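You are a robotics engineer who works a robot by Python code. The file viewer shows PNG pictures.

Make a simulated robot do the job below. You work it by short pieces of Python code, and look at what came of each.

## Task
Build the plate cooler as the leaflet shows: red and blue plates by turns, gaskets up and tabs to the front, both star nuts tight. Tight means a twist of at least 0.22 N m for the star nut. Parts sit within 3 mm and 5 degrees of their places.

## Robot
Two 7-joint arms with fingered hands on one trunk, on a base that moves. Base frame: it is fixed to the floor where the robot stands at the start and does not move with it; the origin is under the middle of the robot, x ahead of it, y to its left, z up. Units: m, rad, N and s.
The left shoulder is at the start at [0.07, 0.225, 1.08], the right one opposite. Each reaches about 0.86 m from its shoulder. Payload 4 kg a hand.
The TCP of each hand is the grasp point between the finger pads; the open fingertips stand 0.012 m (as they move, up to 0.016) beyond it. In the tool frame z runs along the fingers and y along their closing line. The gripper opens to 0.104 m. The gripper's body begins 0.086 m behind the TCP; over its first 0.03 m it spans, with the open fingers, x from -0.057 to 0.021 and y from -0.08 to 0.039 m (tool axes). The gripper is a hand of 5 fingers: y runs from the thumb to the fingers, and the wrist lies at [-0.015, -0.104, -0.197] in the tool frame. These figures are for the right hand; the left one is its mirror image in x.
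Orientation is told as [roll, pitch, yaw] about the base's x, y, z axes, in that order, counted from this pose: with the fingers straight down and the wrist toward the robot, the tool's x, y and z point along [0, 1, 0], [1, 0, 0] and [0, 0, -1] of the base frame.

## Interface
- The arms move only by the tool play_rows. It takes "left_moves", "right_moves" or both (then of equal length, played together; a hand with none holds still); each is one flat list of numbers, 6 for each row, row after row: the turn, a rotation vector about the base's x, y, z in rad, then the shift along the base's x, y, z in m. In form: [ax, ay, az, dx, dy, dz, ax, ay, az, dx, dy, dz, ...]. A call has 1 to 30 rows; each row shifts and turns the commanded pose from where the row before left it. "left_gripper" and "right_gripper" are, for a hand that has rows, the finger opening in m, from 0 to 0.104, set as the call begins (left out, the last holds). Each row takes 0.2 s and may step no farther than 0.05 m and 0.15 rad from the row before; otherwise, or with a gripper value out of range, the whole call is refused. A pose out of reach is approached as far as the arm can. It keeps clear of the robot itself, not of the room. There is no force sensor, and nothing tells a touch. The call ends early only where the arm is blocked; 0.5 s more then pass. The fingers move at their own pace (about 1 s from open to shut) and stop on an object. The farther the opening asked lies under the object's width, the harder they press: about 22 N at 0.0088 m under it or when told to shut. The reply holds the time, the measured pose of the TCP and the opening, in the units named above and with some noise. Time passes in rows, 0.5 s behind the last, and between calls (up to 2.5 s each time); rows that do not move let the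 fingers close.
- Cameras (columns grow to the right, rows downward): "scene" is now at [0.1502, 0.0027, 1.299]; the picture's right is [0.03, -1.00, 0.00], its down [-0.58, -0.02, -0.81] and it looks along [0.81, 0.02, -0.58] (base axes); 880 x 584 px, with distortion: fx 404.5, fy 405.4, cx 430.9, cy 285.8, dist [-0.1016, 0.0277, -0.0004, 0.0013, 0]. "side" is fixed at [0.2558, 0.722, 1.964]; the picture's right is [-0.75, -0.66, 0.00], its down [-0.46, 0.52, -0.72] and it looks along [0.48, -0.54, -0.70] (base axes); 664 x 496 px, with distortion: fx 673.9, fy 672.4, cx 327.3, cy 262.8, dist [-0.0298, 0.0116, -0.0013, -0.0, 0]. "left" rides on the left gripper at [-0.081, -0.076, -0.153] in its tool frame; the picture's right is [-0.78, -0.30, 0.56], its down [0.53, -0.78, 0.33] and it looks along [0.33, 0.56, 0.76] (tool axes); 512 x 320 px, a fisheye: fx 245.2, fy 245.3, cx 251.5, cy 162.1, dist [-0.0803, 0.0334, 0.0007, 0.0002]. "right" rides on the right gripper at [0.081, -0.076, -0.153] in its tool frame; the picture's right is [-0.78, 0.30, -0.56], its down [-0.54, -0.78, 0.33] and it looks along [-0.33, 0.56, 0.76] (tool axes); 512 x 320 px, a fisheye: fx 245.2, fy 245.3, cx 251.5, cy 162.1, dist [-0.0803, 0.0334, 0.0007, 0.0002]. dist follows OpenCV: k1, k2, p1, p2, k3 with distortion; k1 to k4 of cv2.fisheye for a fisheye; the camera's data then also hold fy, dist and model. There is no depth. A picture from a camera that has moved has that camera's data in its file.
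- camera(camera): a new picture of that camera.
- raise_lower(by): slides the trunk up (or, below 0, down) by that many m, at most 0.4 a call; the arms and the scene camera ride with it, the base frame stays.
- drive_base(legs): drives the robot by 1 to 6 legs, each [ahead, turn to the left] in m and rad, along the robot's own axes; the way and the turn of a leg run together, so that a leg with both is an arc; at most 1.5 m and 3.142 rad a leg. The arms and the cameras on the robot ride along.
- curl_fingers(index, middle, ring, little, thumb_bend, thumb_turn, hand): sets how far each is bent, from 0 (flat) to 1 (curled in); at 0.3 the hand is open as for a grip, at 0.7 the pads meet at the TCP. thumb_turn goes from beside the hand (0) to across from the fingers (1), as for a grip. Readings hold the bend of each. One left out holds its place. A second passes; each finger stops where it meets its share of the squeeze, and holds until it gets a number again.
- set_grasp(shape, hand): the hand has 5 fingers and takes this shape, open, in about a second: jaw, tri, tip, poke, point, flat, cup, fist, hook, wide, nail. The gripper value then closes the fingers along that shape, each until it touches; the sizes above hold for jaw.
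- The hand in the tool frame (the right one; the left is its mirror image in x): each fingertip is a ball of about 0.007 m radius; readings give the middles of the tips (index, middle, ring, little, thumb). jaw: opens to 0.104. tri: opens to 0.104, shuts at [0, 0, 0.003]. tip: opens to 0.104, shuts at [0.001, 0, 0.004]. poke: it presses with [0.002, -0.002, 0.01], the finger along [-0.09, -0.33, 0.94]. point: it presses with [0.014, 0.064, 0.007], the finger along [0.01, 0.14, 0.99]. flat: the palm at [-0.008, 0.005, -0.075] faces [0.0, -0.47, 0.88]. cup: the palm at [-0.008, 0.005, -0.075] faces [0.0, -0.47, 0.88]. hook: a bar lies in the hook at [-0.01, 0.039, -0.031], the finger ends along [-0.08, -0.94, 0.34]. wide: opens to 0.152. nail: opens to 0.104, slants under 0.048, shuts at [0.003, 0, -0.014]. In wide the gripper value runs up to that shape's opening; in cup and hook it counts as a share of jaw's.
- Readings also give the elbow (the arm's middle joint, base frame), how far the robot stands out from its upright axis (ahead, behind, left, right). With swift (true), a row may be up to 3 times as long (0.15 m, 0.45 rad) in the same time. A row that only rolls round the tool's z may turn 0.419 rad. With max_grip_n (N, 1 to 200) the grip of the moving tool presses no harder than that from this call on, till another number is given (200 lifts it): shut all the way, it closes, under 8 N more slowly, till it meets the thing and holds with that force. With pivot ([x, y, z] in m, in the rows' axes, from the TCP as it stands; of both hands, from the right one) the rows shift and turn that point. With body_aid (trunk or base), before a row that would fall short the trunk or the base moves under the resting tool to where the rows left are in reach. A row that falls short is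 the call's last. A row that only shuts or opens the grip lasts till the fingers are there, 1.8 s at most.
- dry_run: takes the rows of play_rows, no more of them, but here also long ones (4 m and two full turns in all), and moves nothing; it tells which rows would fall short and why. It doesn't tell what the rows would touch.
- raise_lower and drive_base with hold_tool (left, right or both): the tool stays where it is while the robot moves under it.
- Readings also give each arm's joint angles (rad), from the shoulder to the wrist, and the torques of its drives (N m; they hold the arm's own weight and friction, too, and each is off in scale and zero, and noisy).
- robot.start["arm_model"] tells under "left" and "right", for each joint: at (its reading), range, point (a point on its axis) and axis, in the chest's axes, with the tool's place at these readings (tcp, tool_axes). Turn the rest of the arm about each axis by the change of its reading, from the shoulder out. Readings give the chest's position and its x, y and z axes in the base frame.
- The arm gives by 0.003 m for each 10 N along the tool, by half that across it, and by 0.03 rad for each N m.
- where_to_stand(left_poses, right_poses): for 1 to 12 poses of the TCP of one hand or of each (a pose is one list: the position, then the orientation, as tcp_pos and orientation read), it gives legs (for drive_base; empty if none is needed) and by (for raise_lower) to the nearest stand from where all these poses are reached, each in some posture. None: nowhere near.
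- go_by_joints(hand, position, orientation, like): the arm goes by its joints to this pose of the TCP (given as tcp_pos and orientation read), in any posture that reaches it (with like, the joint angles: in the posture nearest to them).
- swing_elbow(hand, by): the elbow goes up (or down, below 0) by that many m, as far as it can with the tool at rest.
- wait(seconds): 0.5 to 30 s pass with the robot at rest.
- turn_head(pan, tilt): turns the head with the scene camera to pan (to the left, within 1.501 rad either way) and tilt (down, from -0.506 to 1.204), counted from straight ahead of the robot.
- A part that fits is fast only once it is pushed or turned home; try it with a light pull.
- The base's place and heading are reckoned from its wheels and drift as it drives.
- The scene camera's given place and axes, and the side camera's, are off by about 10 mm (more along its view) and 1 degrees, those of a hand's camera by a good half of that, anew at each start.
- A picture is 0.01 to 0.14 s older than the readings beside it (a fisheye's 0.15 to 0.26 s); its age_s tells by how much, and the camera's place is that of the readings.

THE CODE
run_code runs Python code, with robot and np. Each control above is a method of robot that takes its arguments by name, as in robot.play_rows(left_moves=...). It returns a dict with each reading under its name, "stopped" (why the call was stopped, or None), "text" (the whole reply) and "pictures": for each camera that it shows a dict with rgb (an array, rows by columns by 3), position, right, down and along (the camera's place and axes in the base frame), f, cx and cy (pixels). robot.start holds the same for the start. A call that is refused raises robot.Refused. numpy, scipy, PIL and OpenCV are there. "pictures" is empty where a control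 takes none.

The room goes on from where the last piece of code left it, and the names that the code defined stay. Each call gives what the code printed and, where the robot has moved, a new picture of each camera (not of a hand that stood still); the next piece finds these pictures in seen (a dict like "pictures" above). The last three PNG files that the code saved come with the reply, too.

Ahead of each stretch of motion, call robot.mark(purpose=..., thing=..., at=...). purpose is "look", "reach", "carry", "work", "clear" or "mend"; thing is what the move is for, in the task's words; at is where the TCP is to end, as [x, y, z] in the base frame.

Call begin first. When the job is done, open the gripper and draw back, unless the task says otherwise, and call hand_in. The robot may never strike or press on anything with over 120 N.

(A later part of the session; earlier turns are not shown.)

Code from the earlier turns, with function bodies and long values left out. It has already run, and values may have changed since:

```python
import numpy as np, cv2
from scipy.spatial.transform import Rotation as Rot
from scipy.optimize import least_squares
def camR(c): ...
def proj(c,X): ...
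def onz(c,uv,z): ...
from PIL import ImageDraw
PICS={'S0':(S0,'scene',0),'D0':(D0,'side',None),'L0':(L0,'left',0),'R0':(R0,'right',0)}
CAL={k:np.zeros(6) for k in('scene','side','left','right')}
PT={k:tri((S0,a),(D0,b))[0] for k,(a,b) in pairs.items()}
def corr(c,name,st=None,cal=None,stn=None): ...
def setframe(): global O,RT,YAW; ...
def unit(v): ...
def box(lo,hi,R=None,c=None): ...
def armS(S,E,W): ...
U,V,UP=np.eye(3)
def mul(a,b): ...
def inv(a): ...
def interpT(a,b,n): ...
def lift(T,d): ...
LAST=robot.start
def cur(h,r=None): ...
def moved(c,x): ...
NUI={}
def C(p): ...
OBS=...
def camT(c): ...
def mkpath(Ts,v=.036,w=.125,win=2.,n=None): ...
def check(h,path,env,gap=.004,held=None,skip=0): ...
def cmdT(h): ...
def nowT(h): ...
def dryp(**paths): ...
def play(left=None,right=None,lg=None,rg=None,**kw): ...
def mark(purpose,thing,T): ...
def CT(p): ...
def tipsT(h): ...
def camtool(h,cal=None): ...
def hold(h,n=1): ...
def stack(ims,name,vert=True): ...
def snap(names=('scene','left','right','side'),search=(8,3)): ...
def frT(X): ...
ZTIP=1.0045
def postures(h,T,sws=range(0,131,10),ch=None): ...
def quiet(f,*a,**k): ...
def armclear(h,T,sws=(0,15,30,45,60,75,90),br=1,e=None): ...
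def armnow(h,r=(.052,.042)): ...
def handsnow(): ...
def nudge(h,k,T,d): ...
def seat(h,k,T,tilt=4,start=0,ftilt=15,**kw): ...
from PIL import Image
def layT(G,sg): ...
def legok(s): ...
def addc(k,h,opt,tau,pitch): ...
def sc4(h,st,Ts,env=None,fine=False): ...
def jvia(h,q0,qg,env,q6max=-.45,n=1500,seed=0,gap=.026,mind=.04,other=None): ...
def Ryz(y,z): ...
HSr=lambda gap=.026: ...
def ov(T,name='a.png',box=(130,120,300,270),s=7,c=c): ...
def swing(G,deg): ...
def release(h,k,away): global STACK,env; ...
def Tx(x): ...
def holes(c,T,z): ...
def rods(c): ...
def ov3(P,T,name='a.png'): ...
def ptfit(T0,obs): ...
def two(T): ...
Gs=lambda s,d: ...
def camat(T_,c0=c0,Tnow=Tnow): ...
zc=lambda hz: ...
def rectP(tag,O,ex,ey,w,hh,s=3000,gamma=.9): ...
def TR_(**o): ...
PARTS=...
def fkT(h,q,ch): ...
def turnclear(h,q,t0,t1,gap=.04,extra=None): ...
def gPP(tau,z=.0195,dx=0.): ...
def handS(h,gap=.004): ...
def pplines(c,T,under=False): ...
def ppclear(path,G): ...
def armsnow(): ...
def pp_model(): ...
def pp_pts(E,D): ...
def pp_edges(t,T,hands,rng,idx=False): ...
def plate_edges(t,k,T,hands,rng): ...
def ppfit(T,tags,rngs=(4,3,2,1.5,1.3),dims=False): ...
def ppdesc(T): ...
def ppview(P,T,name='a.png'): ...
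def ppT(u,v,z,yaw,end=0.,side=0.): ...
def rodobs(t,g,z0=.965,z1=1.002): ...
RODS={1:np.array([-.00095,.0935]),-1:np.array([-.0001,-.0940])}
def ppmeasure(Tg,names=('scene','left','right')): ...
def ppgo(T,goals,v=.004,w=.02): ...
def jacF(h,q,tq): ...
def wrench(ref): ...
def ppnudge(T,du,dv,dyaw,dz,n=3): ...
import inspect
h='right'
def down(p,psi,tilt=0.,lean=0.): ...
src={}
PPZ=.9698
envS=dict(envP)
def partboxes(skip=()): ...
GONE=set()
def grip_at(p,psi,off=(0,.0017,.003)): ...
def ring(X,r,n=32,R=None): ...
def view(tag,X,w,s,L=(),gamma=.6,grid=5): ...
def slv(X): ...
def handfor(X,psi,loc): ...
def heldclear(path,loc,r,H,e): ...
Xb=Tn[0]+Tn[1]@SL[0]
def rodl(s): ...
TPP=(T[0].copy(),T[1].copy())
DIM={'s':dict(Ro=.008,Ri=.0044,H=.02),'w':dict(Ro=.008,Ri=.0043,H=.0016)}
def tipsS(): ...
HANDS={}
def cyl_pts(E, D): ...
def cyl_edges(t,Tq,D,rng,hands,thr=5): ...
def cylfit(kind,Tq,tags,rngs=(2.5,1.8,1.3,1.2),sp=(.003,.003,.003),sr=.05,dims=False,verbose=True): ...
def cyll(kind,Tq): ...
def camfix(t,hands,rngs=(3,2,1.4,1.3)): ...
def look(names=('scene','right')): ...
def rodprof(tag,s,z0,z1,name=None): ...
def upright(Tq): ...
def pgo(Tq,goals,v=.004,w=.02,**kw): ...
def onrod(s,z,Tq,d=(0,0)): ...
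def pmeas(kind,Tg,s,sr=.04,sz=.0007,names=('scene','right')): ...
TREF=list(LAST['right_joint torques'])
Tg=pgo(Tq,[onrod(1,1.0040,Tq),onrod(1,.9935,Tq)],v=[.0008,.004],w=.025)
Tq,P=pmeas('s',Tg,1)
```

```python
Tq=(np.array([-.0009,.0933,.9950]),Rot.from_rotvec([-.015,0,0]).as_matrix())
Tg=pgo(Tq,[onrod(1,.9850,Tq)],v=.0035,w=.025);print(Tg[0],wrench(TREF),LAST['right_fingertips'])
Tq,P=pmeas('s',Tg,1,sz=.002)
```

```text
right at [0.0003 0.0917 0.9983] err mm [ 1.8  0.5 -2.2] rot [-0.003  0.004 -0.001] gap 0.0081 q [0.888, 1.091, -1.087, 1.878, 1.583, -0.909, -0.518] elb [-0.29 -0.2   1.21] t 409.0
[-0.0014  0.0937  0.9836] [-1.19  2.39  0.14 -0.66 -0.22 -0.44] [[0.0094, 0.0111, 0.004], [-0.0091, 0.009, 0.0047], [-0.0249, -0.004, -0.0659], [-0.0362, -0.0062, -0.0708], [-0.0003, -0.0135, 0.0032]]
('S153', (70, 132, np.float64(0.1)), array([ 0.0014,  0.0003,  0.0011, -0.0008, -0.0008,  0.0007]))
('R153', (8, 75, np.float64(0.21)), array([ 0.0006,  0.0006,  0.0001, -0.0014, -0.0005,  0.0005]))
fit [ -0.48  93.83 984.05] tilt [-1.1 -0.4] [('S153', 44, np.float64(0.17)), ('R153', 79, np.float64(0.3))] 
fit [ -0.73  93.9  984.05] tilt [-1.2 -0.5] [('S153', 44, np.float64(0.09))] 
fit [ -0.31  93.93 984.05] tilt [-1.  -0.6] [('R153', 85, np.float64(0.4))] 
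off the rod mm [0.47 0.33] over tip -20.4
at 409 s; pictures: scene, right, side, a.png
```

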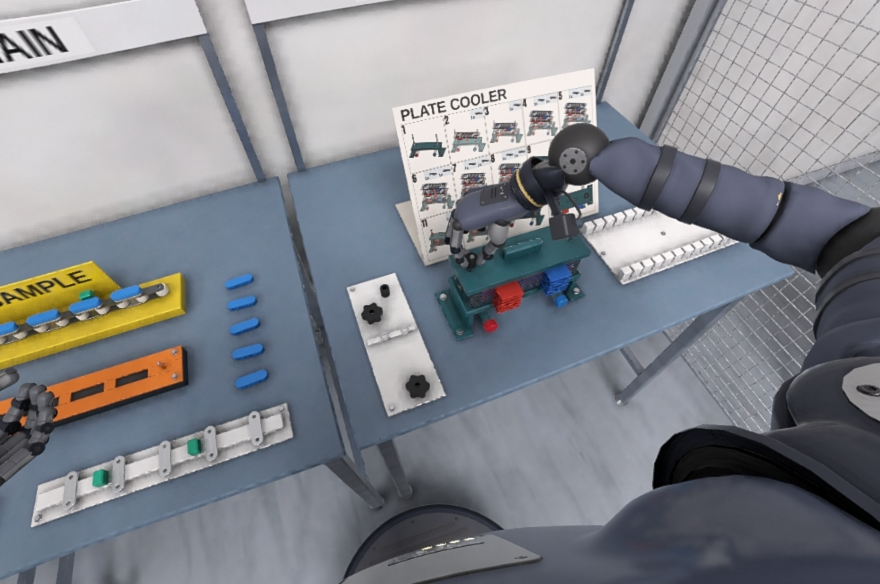

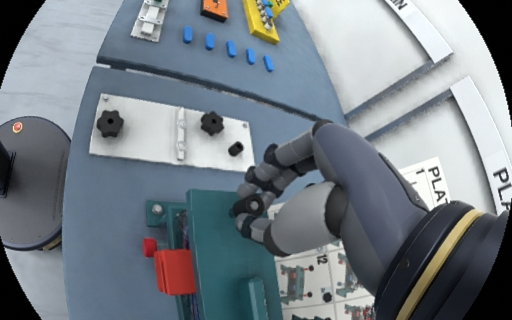

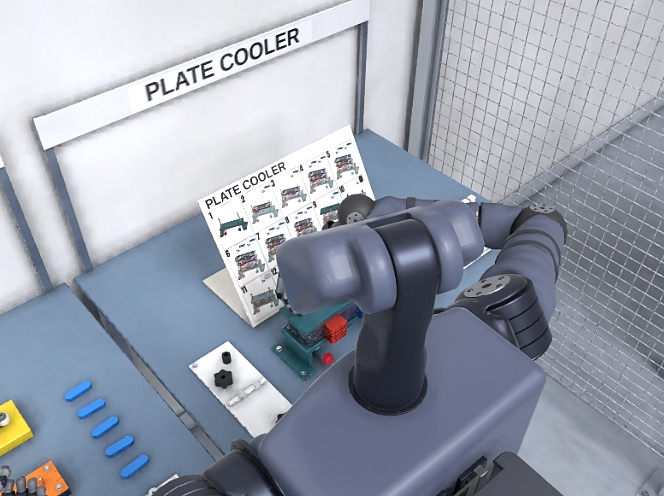

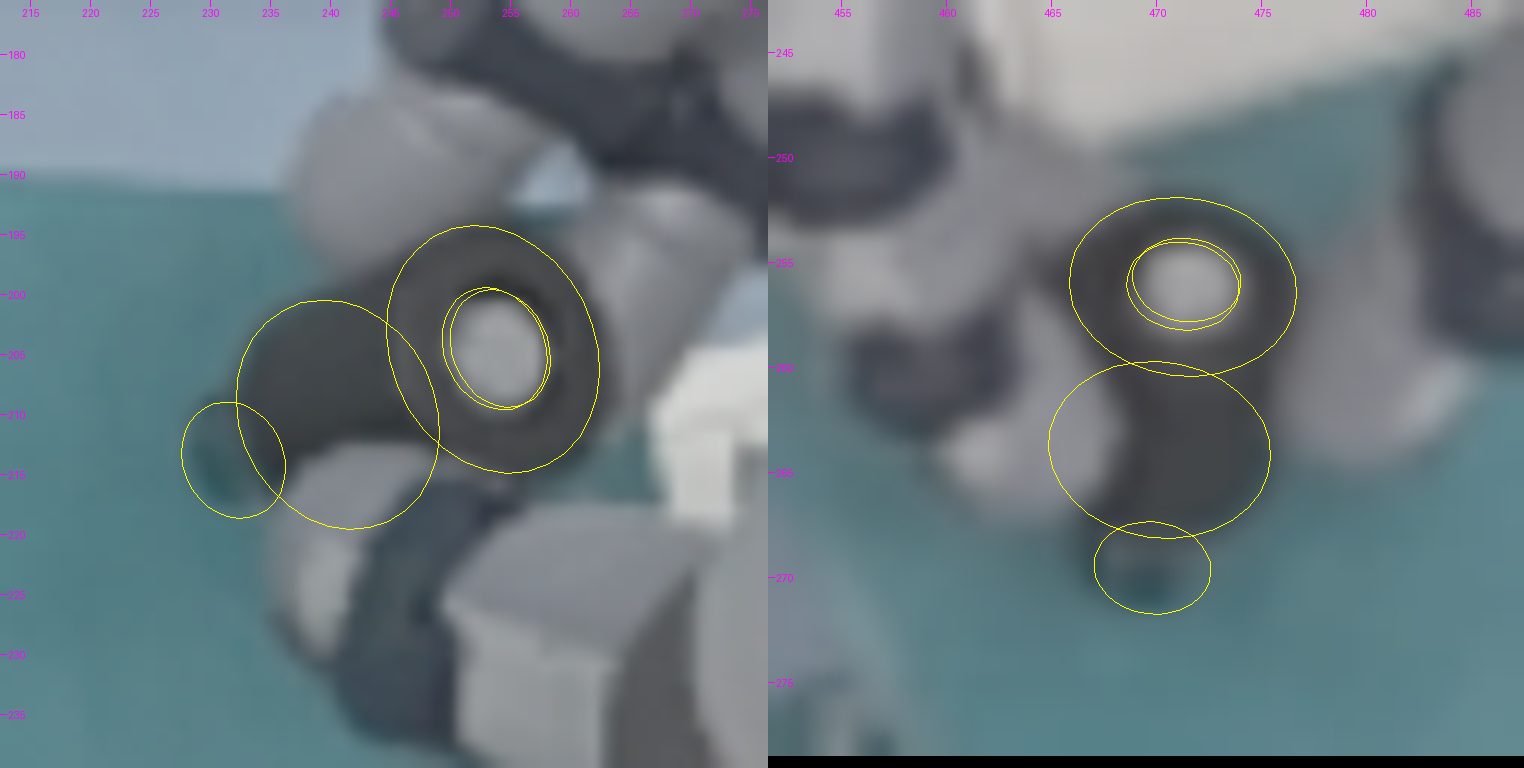

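```python
Tq=(np.array([*RODS[1],.9840]),np.eye(3))
Tg=pgo(Tq,[onrod(1,.9700,Tq)],v=.005,w=.025);print(Tg[0],wrench(TREF))
a=cmdT(h);mark('clear','sleeve',lift(a,[0,0,.035]))
play(right=hold(h,1),rg=.03)
envS['slvL']=box([RODS[1][0]-.0085,RODS[1][1]-.0085,PPZ],[RODS[1][0]+.0085,RODS[1][1]+.0085,PPZ+.02])
for s,nm in((1,'rodL'),(-1,'rodR')): envS[nm]=box([RODS[s][0]-.004,RODS[s][1]-.004,.9],[RODS[s][0]+.004,RODS[s][1]+.004,ZTIP])
gS=grip_at(PARTS['sF']+[-.001,0,-.005],55,(0,.0005,.003));hov=lift(gS,[0,0,.03])
path=mkpath([a,lift(a,[0,0,.04]),(np.array([.035,.16,1.03]),interpT(a,gS,2)[1][1]),(np.array([.08,.215,.98]),gS[1]),hov],v=[.02,.036,.036,.03],win=2)
e=dict(envS,**partboxes())
print(len(path),check(h,path,e,.03),check(h,path,e,.03,skip=3),dryp(right=path+[gS]))
print(check(h,[hov,gS],dict(envS,**partboxes(['sF'])),.03));print(armclear(h,gS,e=envS))
```

```text
right at [-0.0008  0.0915  0.9857] err mm [ 0.7  0.3 -0.8] rot [-0.003  0.004 -0.001] gap 0.0081 q [0.864, 1.084, -1.094, 1.861, 1.574, -0.887, -0.539] elb [-0.29 -0.2   1.2 ] t 410.1
[-0.002   0.0934  0.9714] [ 1.1   1.55 -1.23 -0.38  0.18 -0.06]
right at [-0.0009  0.0913  0.9854] err mm [ 0.6  0.1 -1.1] rot [-0.003  0.004 -0.001] gap 0.0301 q [0.864, 1.084, -1.094, 1.861, 1.574, -0.885, -0.539] elb [-0.29 -0.2   1.2 ] t 411.6
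13 ((np.float64(0.0038), 'slvL', 1), (9, None, 0)) ((np.float64(0.0082), 'rodL', 4), (9, None, 0)) every row is in reach
((np.float64(0.007), 'tray', 1), (9, None, 0))
[(0, 0.011, 'rodL', 0.34), (15, 0.009, 'rodL', 0.5), (30, 0.009, 'rodL', 0.65), (45, 0.012, 'rodL', 0.78), (60, 0.017, 'rodL', 0.88), (75, 0.024, 'rodL', 0.95), (90, 0.031, 'rodL', 0.97)]
at 412 s; pictures: scene, right, side
```

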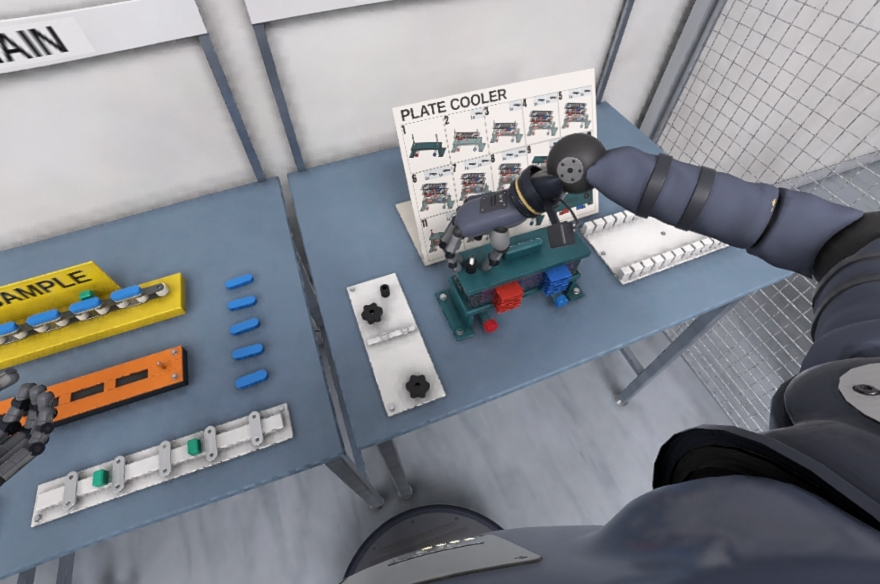

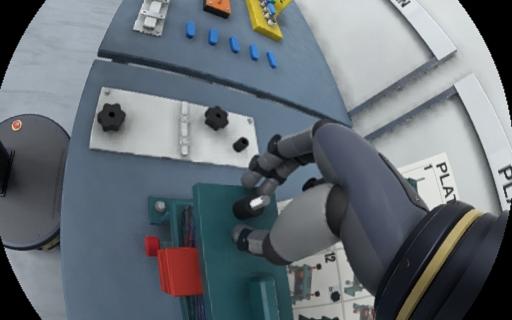

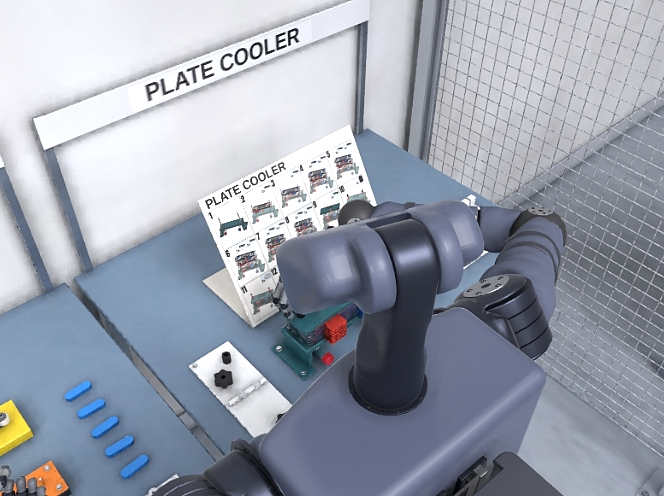

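```python
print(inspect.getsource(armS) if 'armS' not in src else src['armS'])
for psi in(0,15,25,35,45,55,70):
    g=grip_at(PARTS['sF']+[-.001,0,-.005],psi,(0,.0005,.003));print(psi,armclear(h,g,(30,45,60),e=envS),check(h,[lift(g,[0,0,.1]),g],{k:v for k,v in dict(envS,**partboxes(['sF'])).items() if k!='tray'},.03)[0])
postures(h,nowT(h),range(30,80,10))
```

```text
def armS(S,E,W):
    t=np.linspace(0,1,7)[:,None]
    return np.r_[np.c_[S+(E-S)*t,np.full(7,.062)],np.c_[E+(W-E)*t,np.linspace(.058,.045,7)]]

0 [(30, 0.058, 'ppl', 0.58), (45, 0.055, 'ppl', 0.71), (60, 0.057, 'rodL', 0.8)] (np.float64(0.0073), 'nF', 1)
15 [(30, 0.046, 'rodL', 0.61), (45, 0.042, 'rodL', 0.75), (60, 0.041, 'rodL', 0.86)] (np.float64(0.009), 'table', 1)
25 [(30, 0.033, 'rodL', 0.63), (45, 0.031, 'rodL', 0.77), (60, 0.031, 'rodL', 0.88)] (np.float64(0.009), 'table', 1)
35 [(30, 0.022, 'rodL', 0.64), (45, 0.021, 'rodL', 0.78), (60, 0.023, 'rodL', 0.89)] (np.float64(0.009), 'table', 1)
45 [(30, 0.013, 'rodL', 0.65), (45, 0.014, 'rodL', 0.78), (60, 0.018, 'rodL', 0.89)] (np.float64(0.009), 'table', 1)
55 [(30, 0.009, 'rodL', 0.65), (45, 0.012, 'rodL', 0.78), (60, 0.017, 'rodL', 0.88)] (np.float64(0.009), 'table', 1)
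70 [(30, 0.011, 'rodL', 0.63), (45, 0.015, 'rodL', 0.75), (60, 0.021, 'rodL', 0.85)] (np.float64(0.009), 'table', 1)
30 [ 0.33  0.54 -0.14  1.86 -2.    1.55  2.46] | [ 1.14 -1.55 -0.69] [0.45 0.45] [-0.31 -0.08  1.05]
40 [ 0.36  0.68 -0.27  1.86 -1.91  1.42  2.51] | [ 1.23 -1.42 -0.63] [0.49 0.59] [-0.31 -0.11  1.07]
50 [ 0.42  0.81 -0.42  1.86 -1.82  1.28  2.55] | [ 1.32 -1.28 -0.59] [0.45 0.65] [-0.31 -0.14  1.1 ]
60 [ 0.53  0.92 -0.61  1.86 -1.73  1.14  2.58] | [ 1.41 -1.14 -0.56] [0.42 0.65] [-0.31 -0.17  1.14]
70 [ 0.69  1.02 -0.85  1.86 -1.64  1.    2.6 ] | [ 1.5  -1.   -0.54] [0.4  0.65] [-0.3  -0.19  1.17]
at 412 s; pictures: none, as the robot has not moved
```

```python
gS=grip_at(PARTS['sF']+[-.001,0,-.005],25,(0,.0005,.003));hov=lift(gS,[0,0,.03])
path=mkpath([a,lift(a,[0,0,.042]),(np.array([.035,.16,1.03]),interpT(a,gS,2)[1][1]),(np.array([.08,.215,.98]),gS[1]),hov],v=[.018,.036,.036,.03],win=2)
print(len(path),check(h,path,e,.03),check(h,path,e,.03,skip=3),dryp(right=path+[gS]))
mark('reach','sleeve',gS)
play(right=path)
P=quiet(snap,('scene','right','side'))
TS_={}
for t in P.values(): TS_[t]=cylfit('s',(PARTS['sF']-[0,0,.02],np.eye(3)),[t],sp=(.003,.003,1e-5),sr=1e-4)
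X=PARTS['sF']
stack([view(P['right'],X,30,10,cyll('s',TS_[P['right']])),view(P['scene'],X,15,20,slv(X)),view(P['side'],X,15,20,slv(X))],'a.png',False)
X=(PARTS['w1']+PARTS['w2'])/2
stack([view(P['right'],X,45,10,[],1.5),view(P['right'],PARTS['nF'],35,12,[],.4)],'b.png',False)
stack([view(P['scene'],np.array([*RODS[1],.98]),20,15,[ring([*RODS[1],PPZ],.0085),ring([*RODS[1],PPZ+.02],.0085)])],'c.png')
```

```text
16 ((np.float64(0.0038), 'slvL', 1), (9, None, 0)) ((np.float64(0.0125), 'rodL', 4), (9, None, 0)) every row is in reach
right at [0.0864 0.2238 0.8946] err mm [ 1.1  1.6 -2.4] rot [0.003 0.004 0.001] gap 0.0301 q [0.866, 0.559, -1.255, 1.609, 0.627, -0.948, 0.627] elb [-0.2  -0.07  1.12] t 415.0
fit [ 86.98 222.36 849.  ] tilt [0. 0.] [('S154', 44, np.float64(0.19))] 
fit [ 86.56 223.01 849.  ] tilt [ 0. -0.] [('R154', 100, np.float64(0.09))] 
fit [ 86.57 222.11 849.  ] tilt [0. 0.] [('D154', 49, np.float64(0.11))]
at 415 s; pictures: scene, right, side, a.png, b.png, c.png
```

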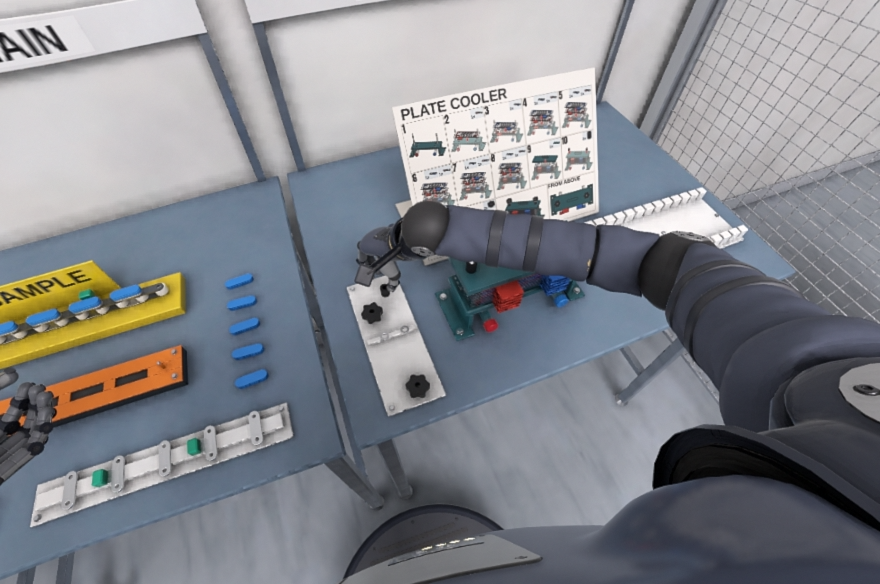

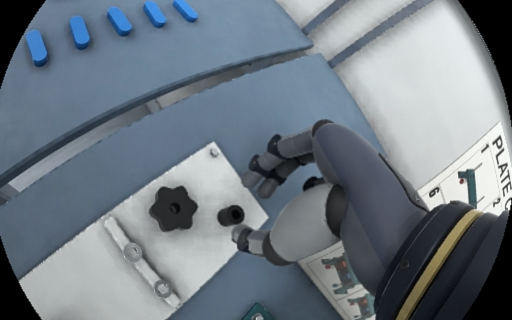

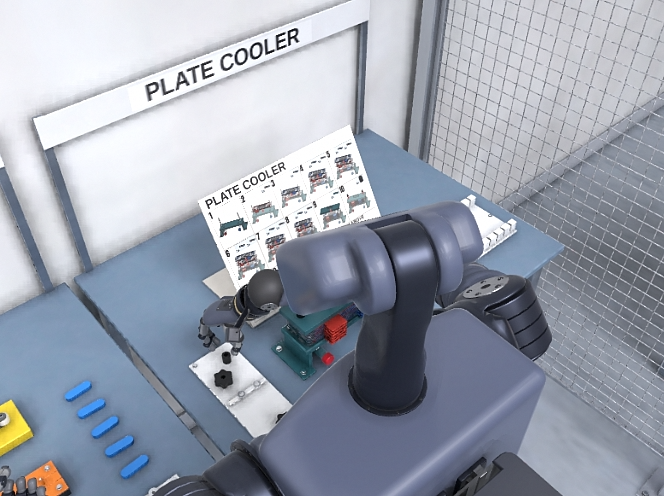

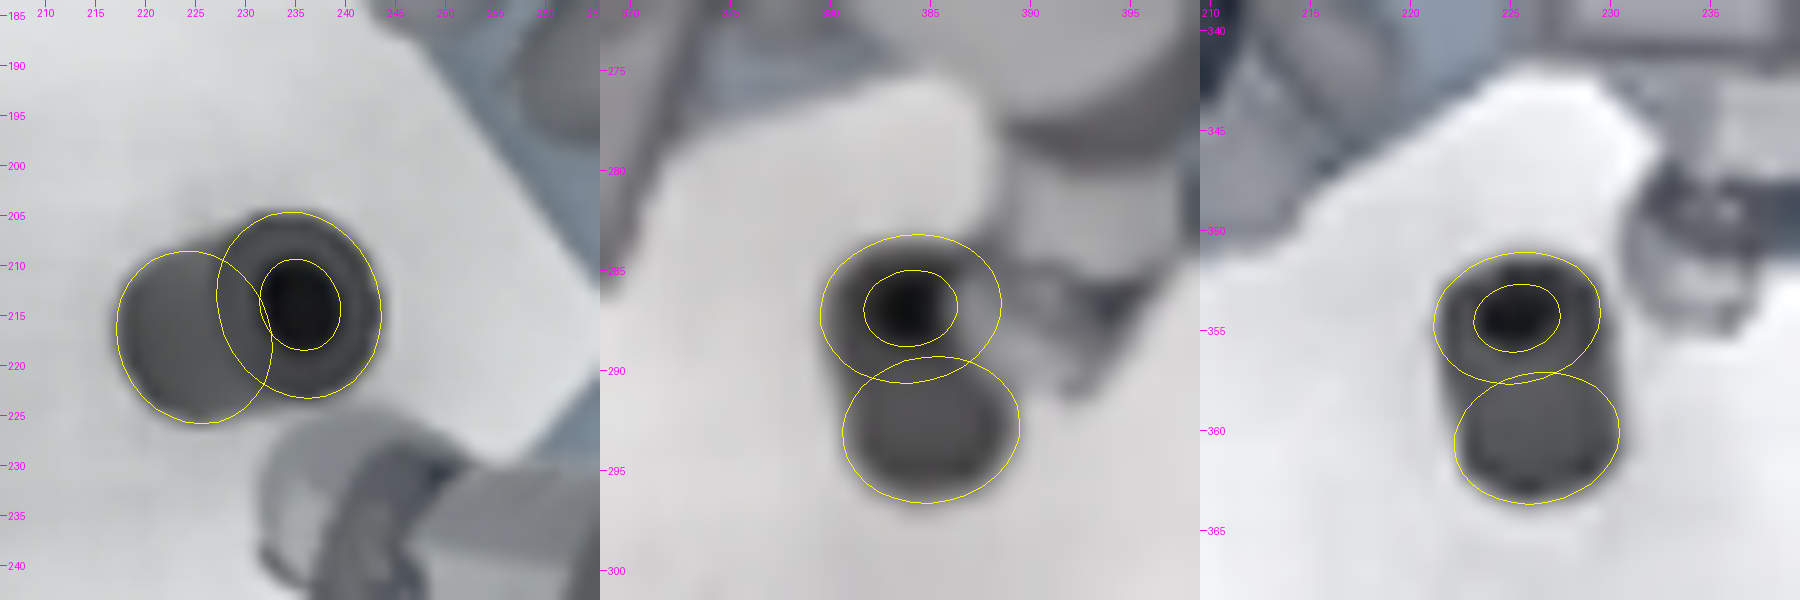

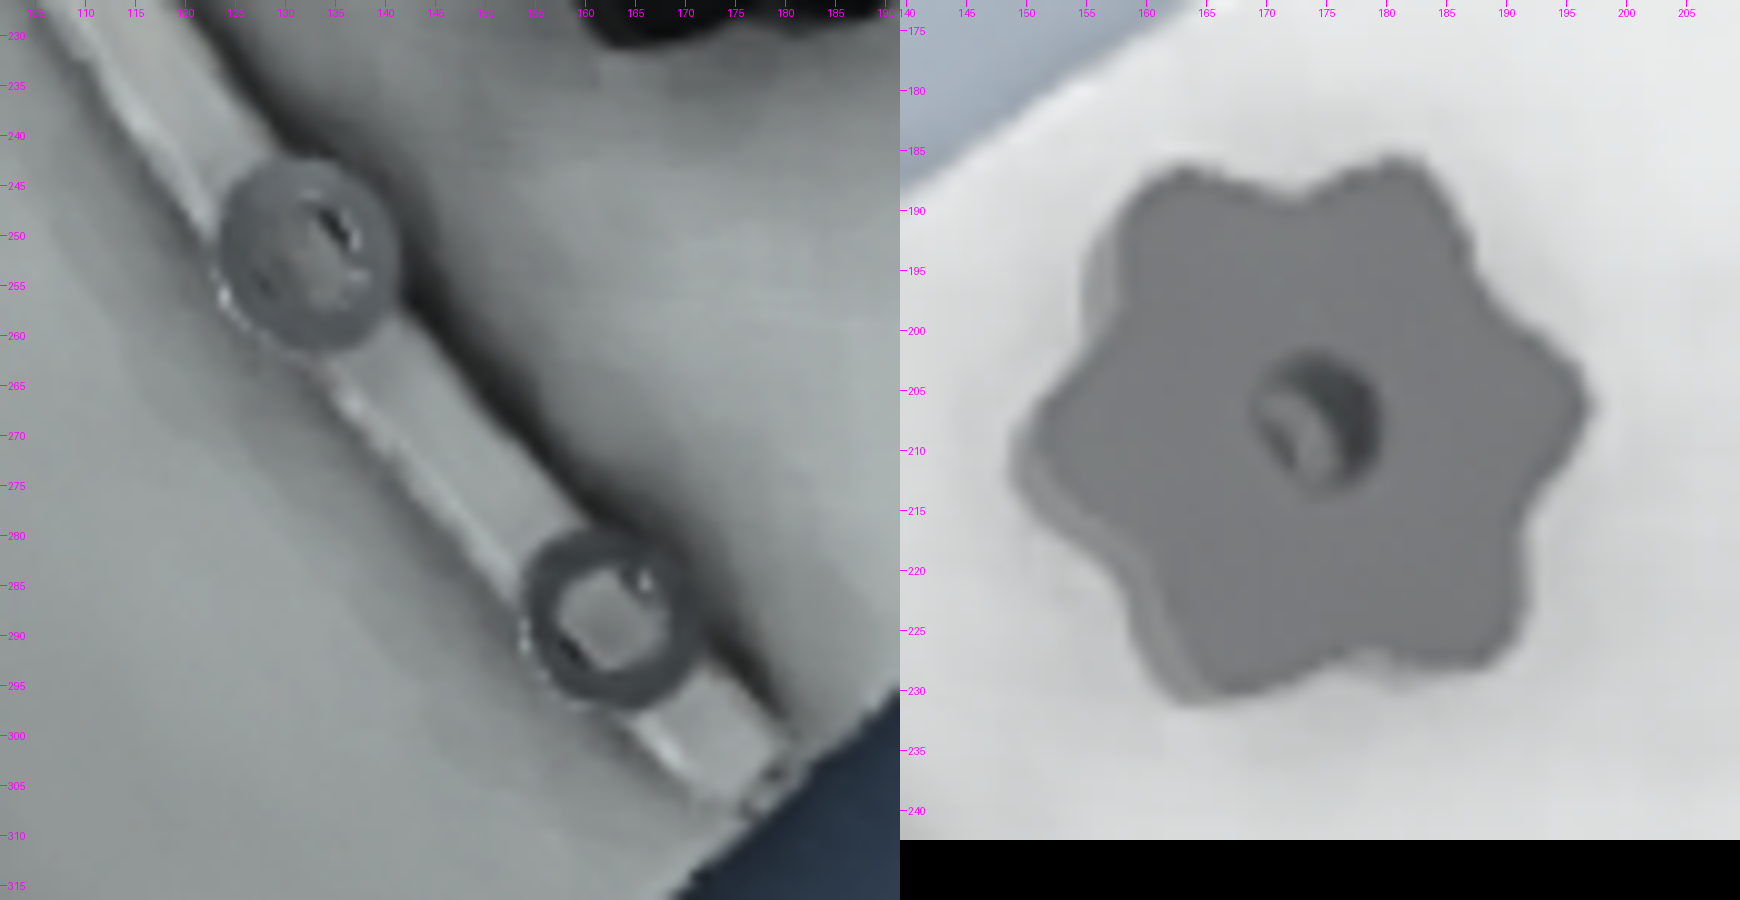

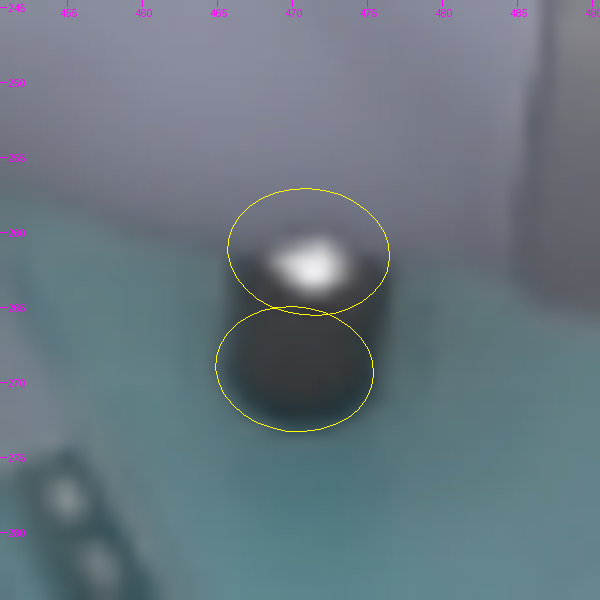

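```python
RWASH=P['right']
X=TS_[P['right']][0]+[0,0,.02]
gS=lift(grip_at(X+[0,0,-.007],25,(0,0.,.003)),[-.0015,-.0013,.0013])
mark('reach','sleeve',gS)
play(right=mkpath([cmdT(h),gS],v=.012,win=1))
play(right=hold(h,1),rg=0.,max_grip_n=10)
print(tipsT(h).round(4),LAST['right_fingertips'],LAST['right_bend'])
P=quiet(snap,('right',));HANDS[P['right']]=[tipsS()]
Tq=cylfit('s',TS_[RWASH],[P['right']],sp=(.003,.003,1e-4),sr=.03)
Tn=nowT(h);SL=mul(inv(Tn),Tq);print(SL[0])
stack([view(P['right'],X,30,10,cyll('s',Tq))],'a.png',False)
a=cmdT(h);hv=lift(handfor([*RODS[-1],ZTIP+.004],52,SL[0]),[-.0012,-.0004,.0012])
path=mkpath([a,lift(a,[0,0,.03]),(np.array([.07,.205,1.01]),interpT(a,hv,4)[1][1]),(np.array([.02,.11,1.06]),interpT(a,hv,2)[1][1]),lift(hv,[0,.035,.025]),lift(hv,[0,0,.012]),hv],v=[.015,.036,.036,.036,.02,.006],win=2)
e=dict(envS,**partboxes(['sF']))
print(len(path),check(h,path,e,.012,skip=2),heldclear(path[3:-3],SL[0],.0085,.02,e),dryp(right=path))
```

```text
right at [0.0852 0.2218 0.8649] err mm [ 0.1  0.1 -1.4] rot [0.005 0.002 0.001] gap 0.0301 q [0.841, 0.543, -1.288, 1.545, 0.595, -0.874, 0.635] elb [-0.2  -0.07  1.12] t 416.1
right at [0.0852 0.2217 0.8654] err mm [ 0.2 -0.  -0.9] rot [0.004 0.002 0.001] gap 0.0104 q [0.841, 0.545, -1.286, 1.546, 0.597, -0.876, 0.635] elb [-0.2  -0.07  1.12] t 417.4
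[[0.0919 0.2341 0.8619]
 [0.0985 0.218  0.8609]
 [0.0895 0.1966 0.9222]
 [0.0937 0.1862 0.9291]
 [0.0738 0.2161 0.8631]] [[0.0084, 0.0113, 0.0035], [-0.009, 0.0105, 0.0045], [-0.0243, -0.0067, -0.0569], [-0.0355, -0.0074, -0.0638], [-0.0002, -0.0127, 0.0023]] [0.66, 0.68, 0.96, 0.98, 0.65, 1.0]
fit [ 85.52 221.96 849.  ] tilt [-1.3  4.3] [('R155', 57, np.float64(0.26))] 
[0.0001 0.0004 0.0164]
21 ((np.float64(0.0125), 'rodR', 20), (9, None, 0)) (0.0134, 'rodR') every row is in reach
at 417 s; pictures: scene, right, side, a.png
```

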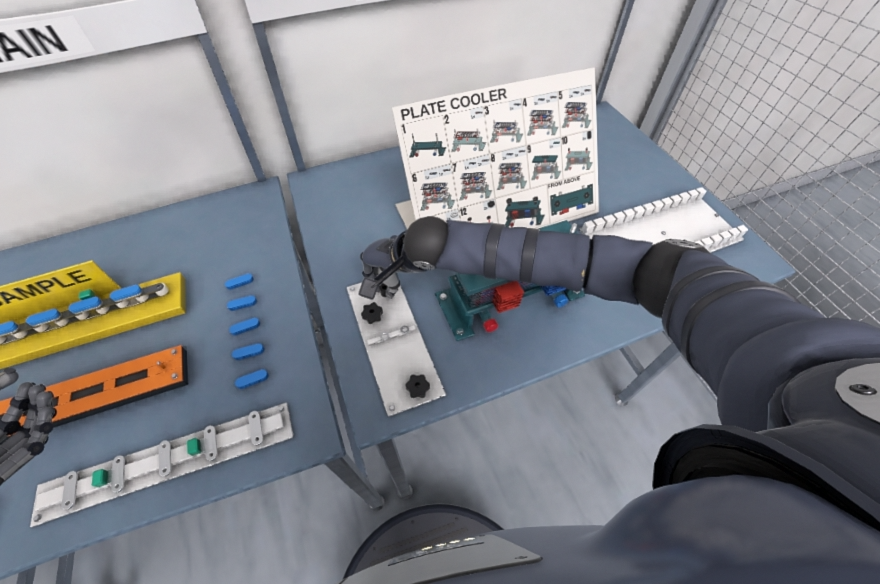

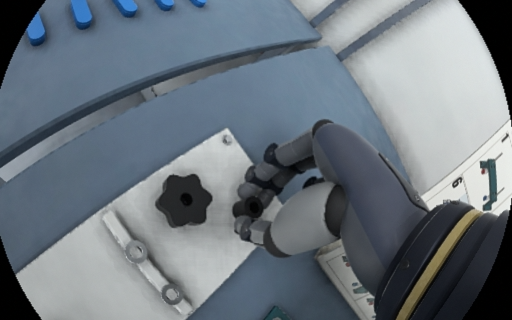

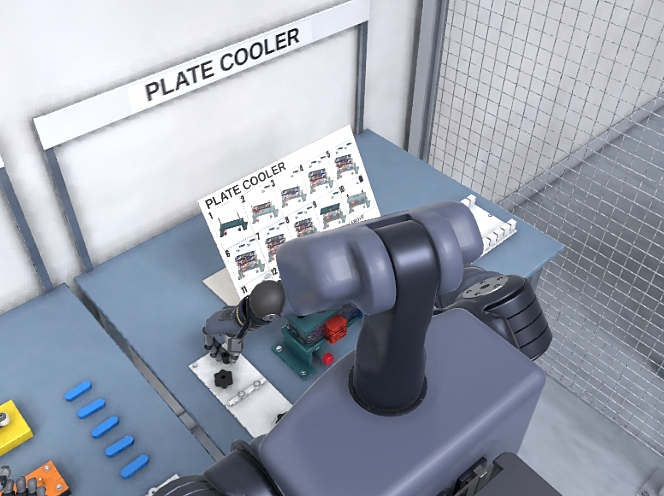

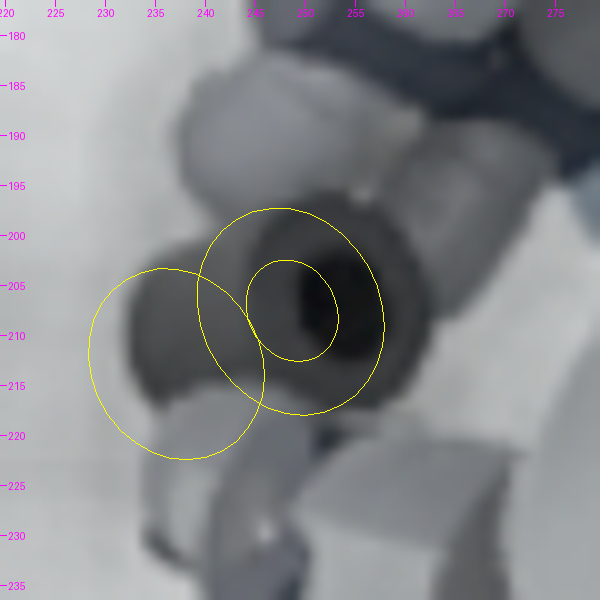

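```python
t=P['right'];print(NUI.get(t),[o[1] for o in OBS if o[0]==t],NUI.get(RWASH),[o[1] for o in OBS if o[0]==RWASH])
NUI[t]=np.zeros(6);OBS=[o for o in OBS if o[0]!=t]
Tq=cylfit('s',(onz(CT(t),(253.8,206.5),.8687)-[0,0,.0197],np.eye(3)),[t],sp=(.003,.003,1e-4),sr=.03)
Tn=nowT(h);SL=mul(inv(Tn),Tq);print(SL[0])
stack([view(t,X,30,10,cyll('s',Tq))],'a.png',False)
```

```text
[0. 0. 0. 0. 0. 0.] [] [0. 0. 0. 0. 0. 0.] []
fit [ 89.93 221.64 849.08] tilt [-1.6 -2.4] [('R155', 78, np.float64(0.3))] 
[-0.0021  0.0042  0.0163]
at 417 s; pictures: a.png
```

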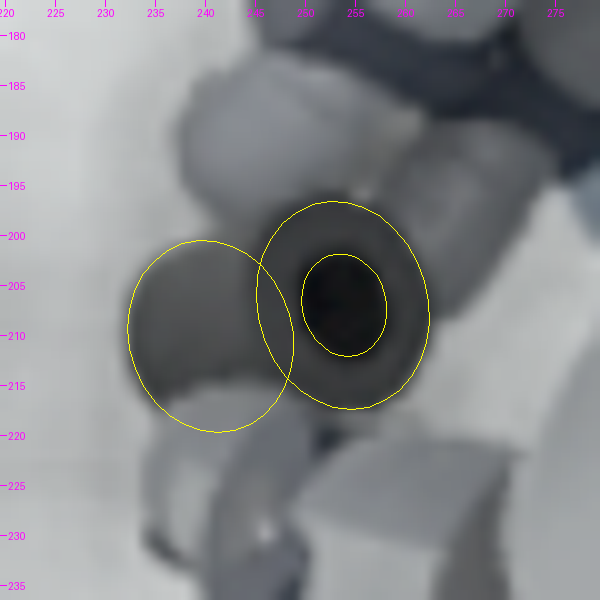

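```python
r=robot.camera(camera='right');print([k for k in r if k!='pictures']);c=r['pictures']['right'];print(c['position'],c.get('age_s'))
print(LAST['right_tcp_pos'],LAST['right_orientation'],r.get('right_tcp_pos'),r.get('right_orientation'))
p,R=cur(h)
for t in(P['right'],RWASH): c=PICS[t][0];print(t,c['position'],R.T@(c['position']-p),(R.T@camR(c)).round(3))
c=CT(P['right']);Tn=nowT(h);print(Tn[1].T@(c['position']-Tn[0]),(Tn[1].T@camR(c)).round(3));print(camtool(h,CAL[h])['position'],camR(camtool(h,CAL[h])).round(3))
print(Tn, Tq)
```

```text
['stopped', 'text', 'taken']
[0.8614 0.2582 1.0244] 0.168
[0.9557, 0.2046, 0.87] [0.004, 0.0, 0.306] None None
R155 [0.8614 0.2582 1.0244] [ 0.0801 -0.0738 -0.1541] [[-0.775 -0.537 -0.334]
 [ 0.298 -0.776  0.556]
 [-0.557  0.332  0.761]]
R154 [0.8609 0.261  1.0516] [ 0.0831 -0.0734 -0.1813] [[-0.776 -0.535 -0.334]
 [ 0.297 -0.777  0.554]
 [-0.557  0.33   0.762]]
[ 0.0833 -0.0771 -0.1591] [[-0.771 -0.539 -0.339]
 [ 0.295 -0.774  0.56 ]
 [-0.565  0.332  0.756]]
[ 0.0847 -0.0793 -0.1575] [[-0.772 -0.537 -0.34 ]
 [ 0.294 -0.775  0.559]
 [-0.564  0.332  0.756]]
(array([0.0852, 0.2217, 0.8654]), array([[-0.4239,  0.9057, -0.0017],
       [ 0.9057,  0.4239,  0.0036],
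       [ 0.004 , -0.    , -1.    ]])) (array([0.0899, 0.2216, 0.8491]), array([[ 0.9996, -0.0006, -0.0285],
       [-0.0006,  0.9991, -0.0426],
       [ 0.0285,  0.0426,  0.9987]]))
at 417 s; pictures: none, as the robot has not moved
```

```python
def rigid(t):
    ct=camtool(h,CAL[h]);Tn=nowT(h);pT=Tn[0]+Tn[1]@ct['position'];RTc=Tn[1]@camR(ct);NUI[t]=np.zeros(6);c=C(t)
    NUI[t]=np.r_[Rot.from_matrix(RT@RTc@camR(c).T).as_rotvec(),frT(pT)-c['position']];return NUI[t]
print(rigid(t))
Tq=cylfit('s',(onz(CT(t),(253.8,206.5),.8687)-[0,0,.0197],np.eye(3)),[t],sp=(.003,.003,1e-4),sr=.03)
Tn=nowT(h);SL=mul(inv(Tn),Tq);print(SL[0],SL[1][:,2])
SL=(np.array([0,.0005,.0164]),SL[1])
a=cmdT(h);hv=lift(handfor([*RODS[-1],ZTIP+.005],52,SL[0]),[-.0008,-.0003,.001])
path=mkpath([a,lift(a,[0,0,.03]),(np.array([.07,.205,1.01]),interpT(a,hv,4)[1][1]),(np.array([.02,.11,1.06]),interpT(a,hv,2)[1][1]),lift(hv,[0,.035,.025]),lift(hv,[0,0,.012]),hv],v=[.015,.036,.036,.036,.02,.005],win=2)
print(len(path),check(h,path,e,.012,skip=2),heldclear(path[3:-4],SL[0],.0085,.02,e),dryp(right=path))
mark('carry','sleeve',handfor([*RODS[-1],PPZ],52,SL[0]))
play(right=path);GONE.add('sF')
Tn=nowT(h);Tq,P=pmeas('s',(Tn[0]+Tn[1]@SL[0],np.eye(3)),-1,sz=.001)
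stack([rodprof(t,-1,.975,1.025) for t in(P['right'],P['scene'],'S146')],'b.png',False)
```

```text
[ 0.0009 -0.0011 -0.0002 -0.0021 -0.0021 -0.0288]
fit [ 81.78 222.74 849.01] tilt [24.7 -0.3] [('R154', 49, np.float64(0.31))] 
[ 0.0023 -0.0027  0.0164] [-0.1834  0.3881 -0.9032]
21 ((np.float64(0.0133), 'rodR', 20), (9, None, 0)) (0.0192, 'rodR') every row is in reach
right at [-0.0011 -0.0957  1.0258] err mm [ 0.1 -1.  -1.1] rot [-0.004  0.001  0.001] gap 0.0095 q [0.867, 1.367, -1.007, 1.641, 1.911, -0.99, -0.876] elb [-0.35 -0.23  1.26] t 421.7
('S156', (88, 182, np.float64(0.11)), array([ 0.0006,  0.0005,  0.0005, -0.0003, -0.0002,  0.0004]))
('R156', (48, 156, np.float64(0.15)), array([ 0.0022,  0.0016,  0.0014, -0.0016, -0.0004, -0.0001]))
fit [   0.43  -94.13 1010.69] tilt [1.4 1.4] [('S156', 39, np.float64(0.21)), ('R156', 82, np.float64(0.28))] 
fit [   0.04  -93.61 1010.69] tilt [1.5 0.9] [('S156', 35, np.float64(0.2))] 
fit [   0.4   -94.24 1010.72] tilt [1.4 1.7] [('R156', 82, np.float64(0.24))] 
off the rod mm [ 0.53 -0.13] over tip 6.2
at 422 s; pictures: scene, right, side, a.png, b.png
```

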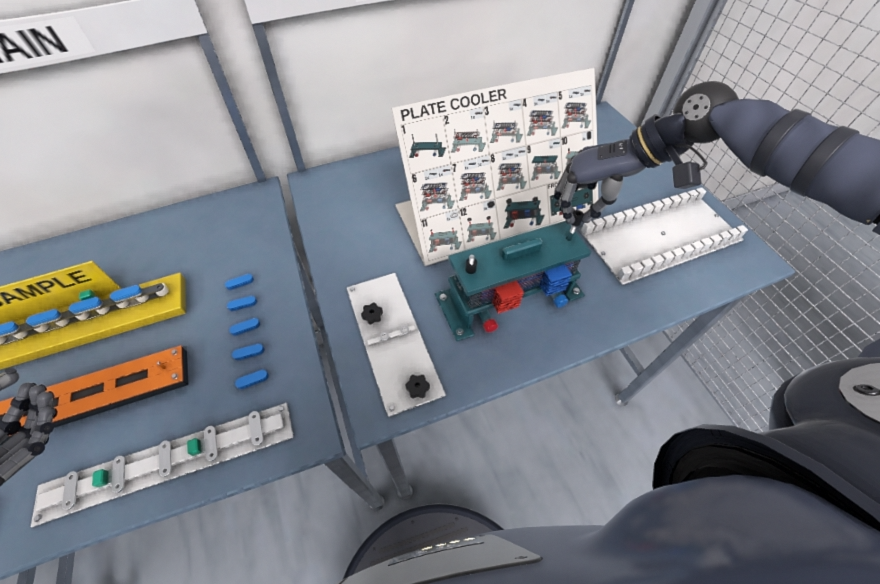

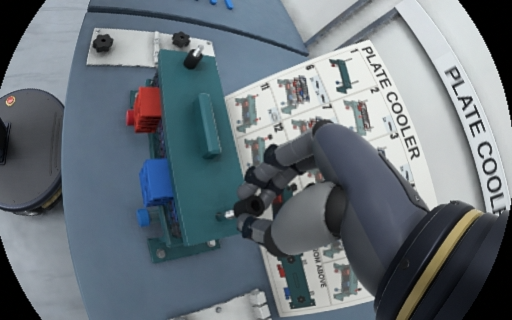

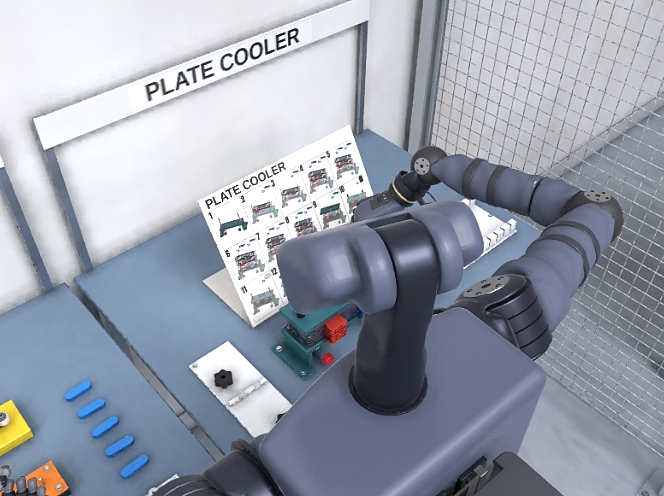

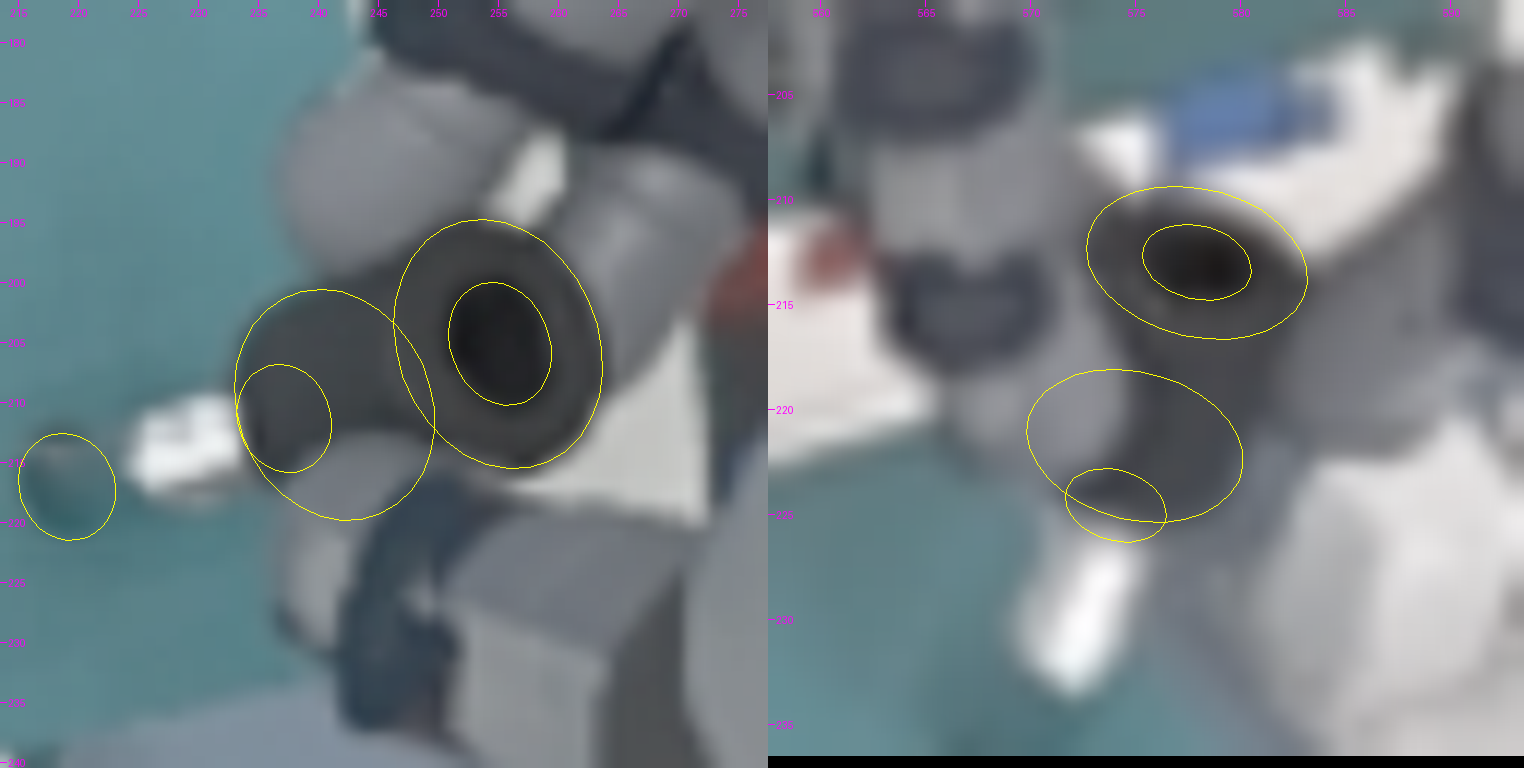

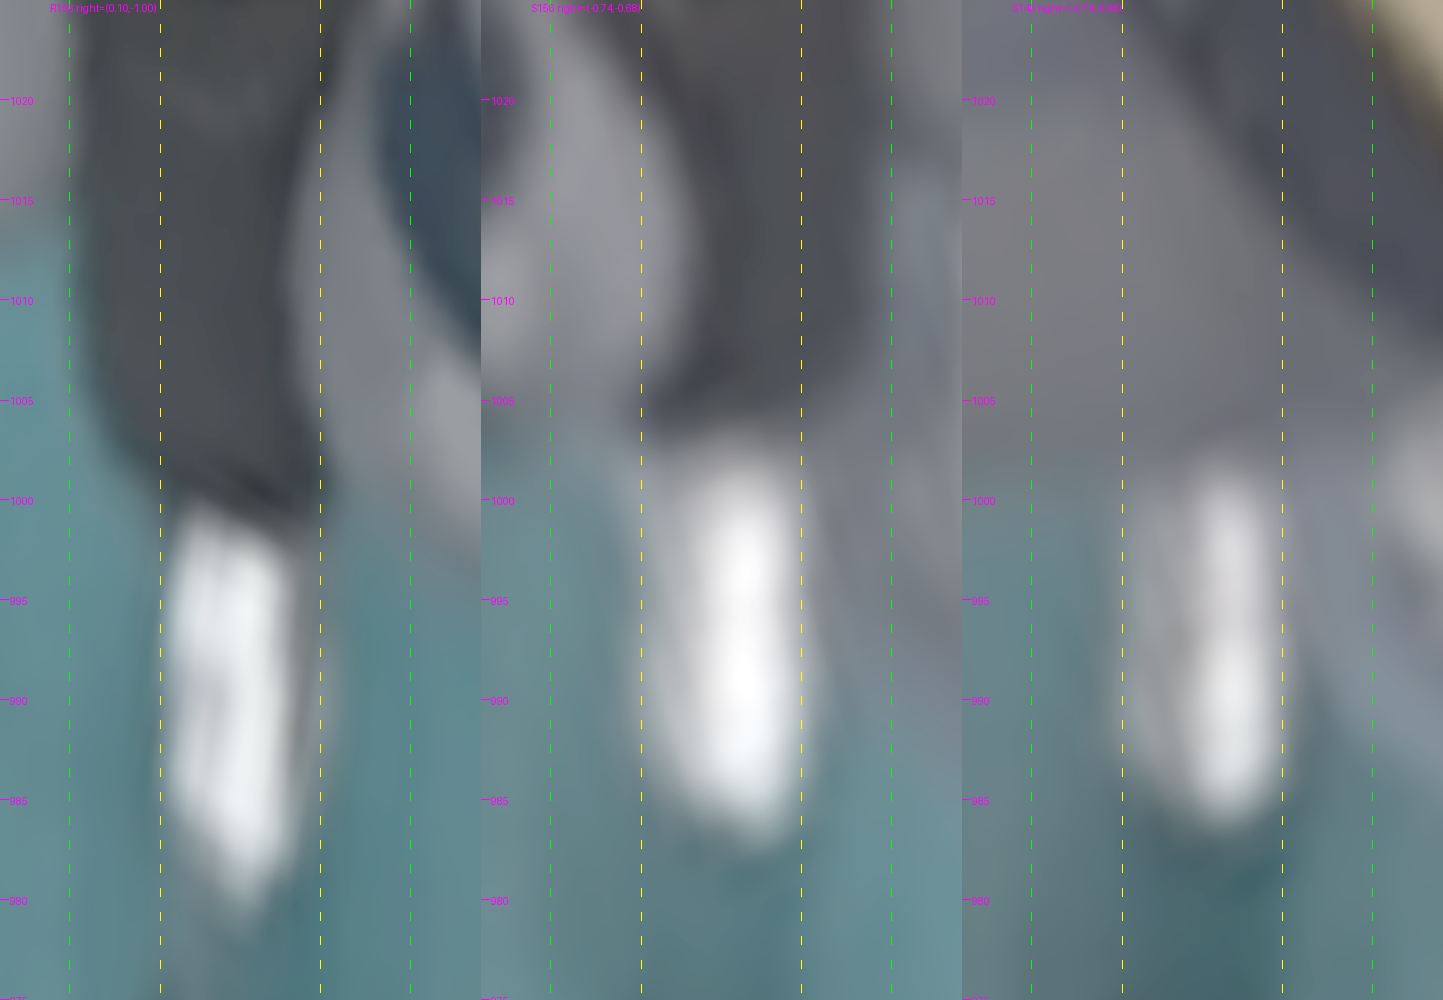

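```python
NUI[RWASH]=np.zeros(6)
Tg=pgo(Tq,[onrod(-1,1.0055,Tq,(-.0003,-.0003))],v=.003,w=.025);print(Tg[0])
Tq,P=pmeas('s',Tg,-1)
```

```text
right at [-0.0004 -0.096   1.0205] err mm [ 2.1 -0.7 -1.1] rot [-0.004  0.008  0.   ] gap 0.0095 q [0.838, 1.381, -1.004, 1.635, 1.96, -0.953, -0.925] elb [-0.36 -0.23  1.27] t 422.6
[ 0.0014 -0.094   1.0055]
('S157', (94, 180, np.float64(0.09)), array([ 0.0012,  0.0009,  0.0009, -0.0006, -0.0006,  0.0011]))
('R157', (42, 165, np.float64(0.18)), array([-0.0024,  0.0019,  0.0027, -0.0026, -0.0007, -0.0006]))
fit [  -1.21  -94.39 1005.82] tilt [0.2 0.3] [('S157', 37, np.float64(0.22)), ('R157', 83, np.float64(0.22))] 
fit [  -1.23  -94.23 1005.82] tilt [ 0.3 -0.1] [('S157', 37, np.float64(0.2))] 
fit [  -1.23  -94.43 1005.87] tilt [0.1 0.4] [('R157', 83, np.float64(0.21))] 
off the rod mm [-1.11 -0.39] over tip 1.3
at 423 s; pictures: scene, right, side, a.png
```

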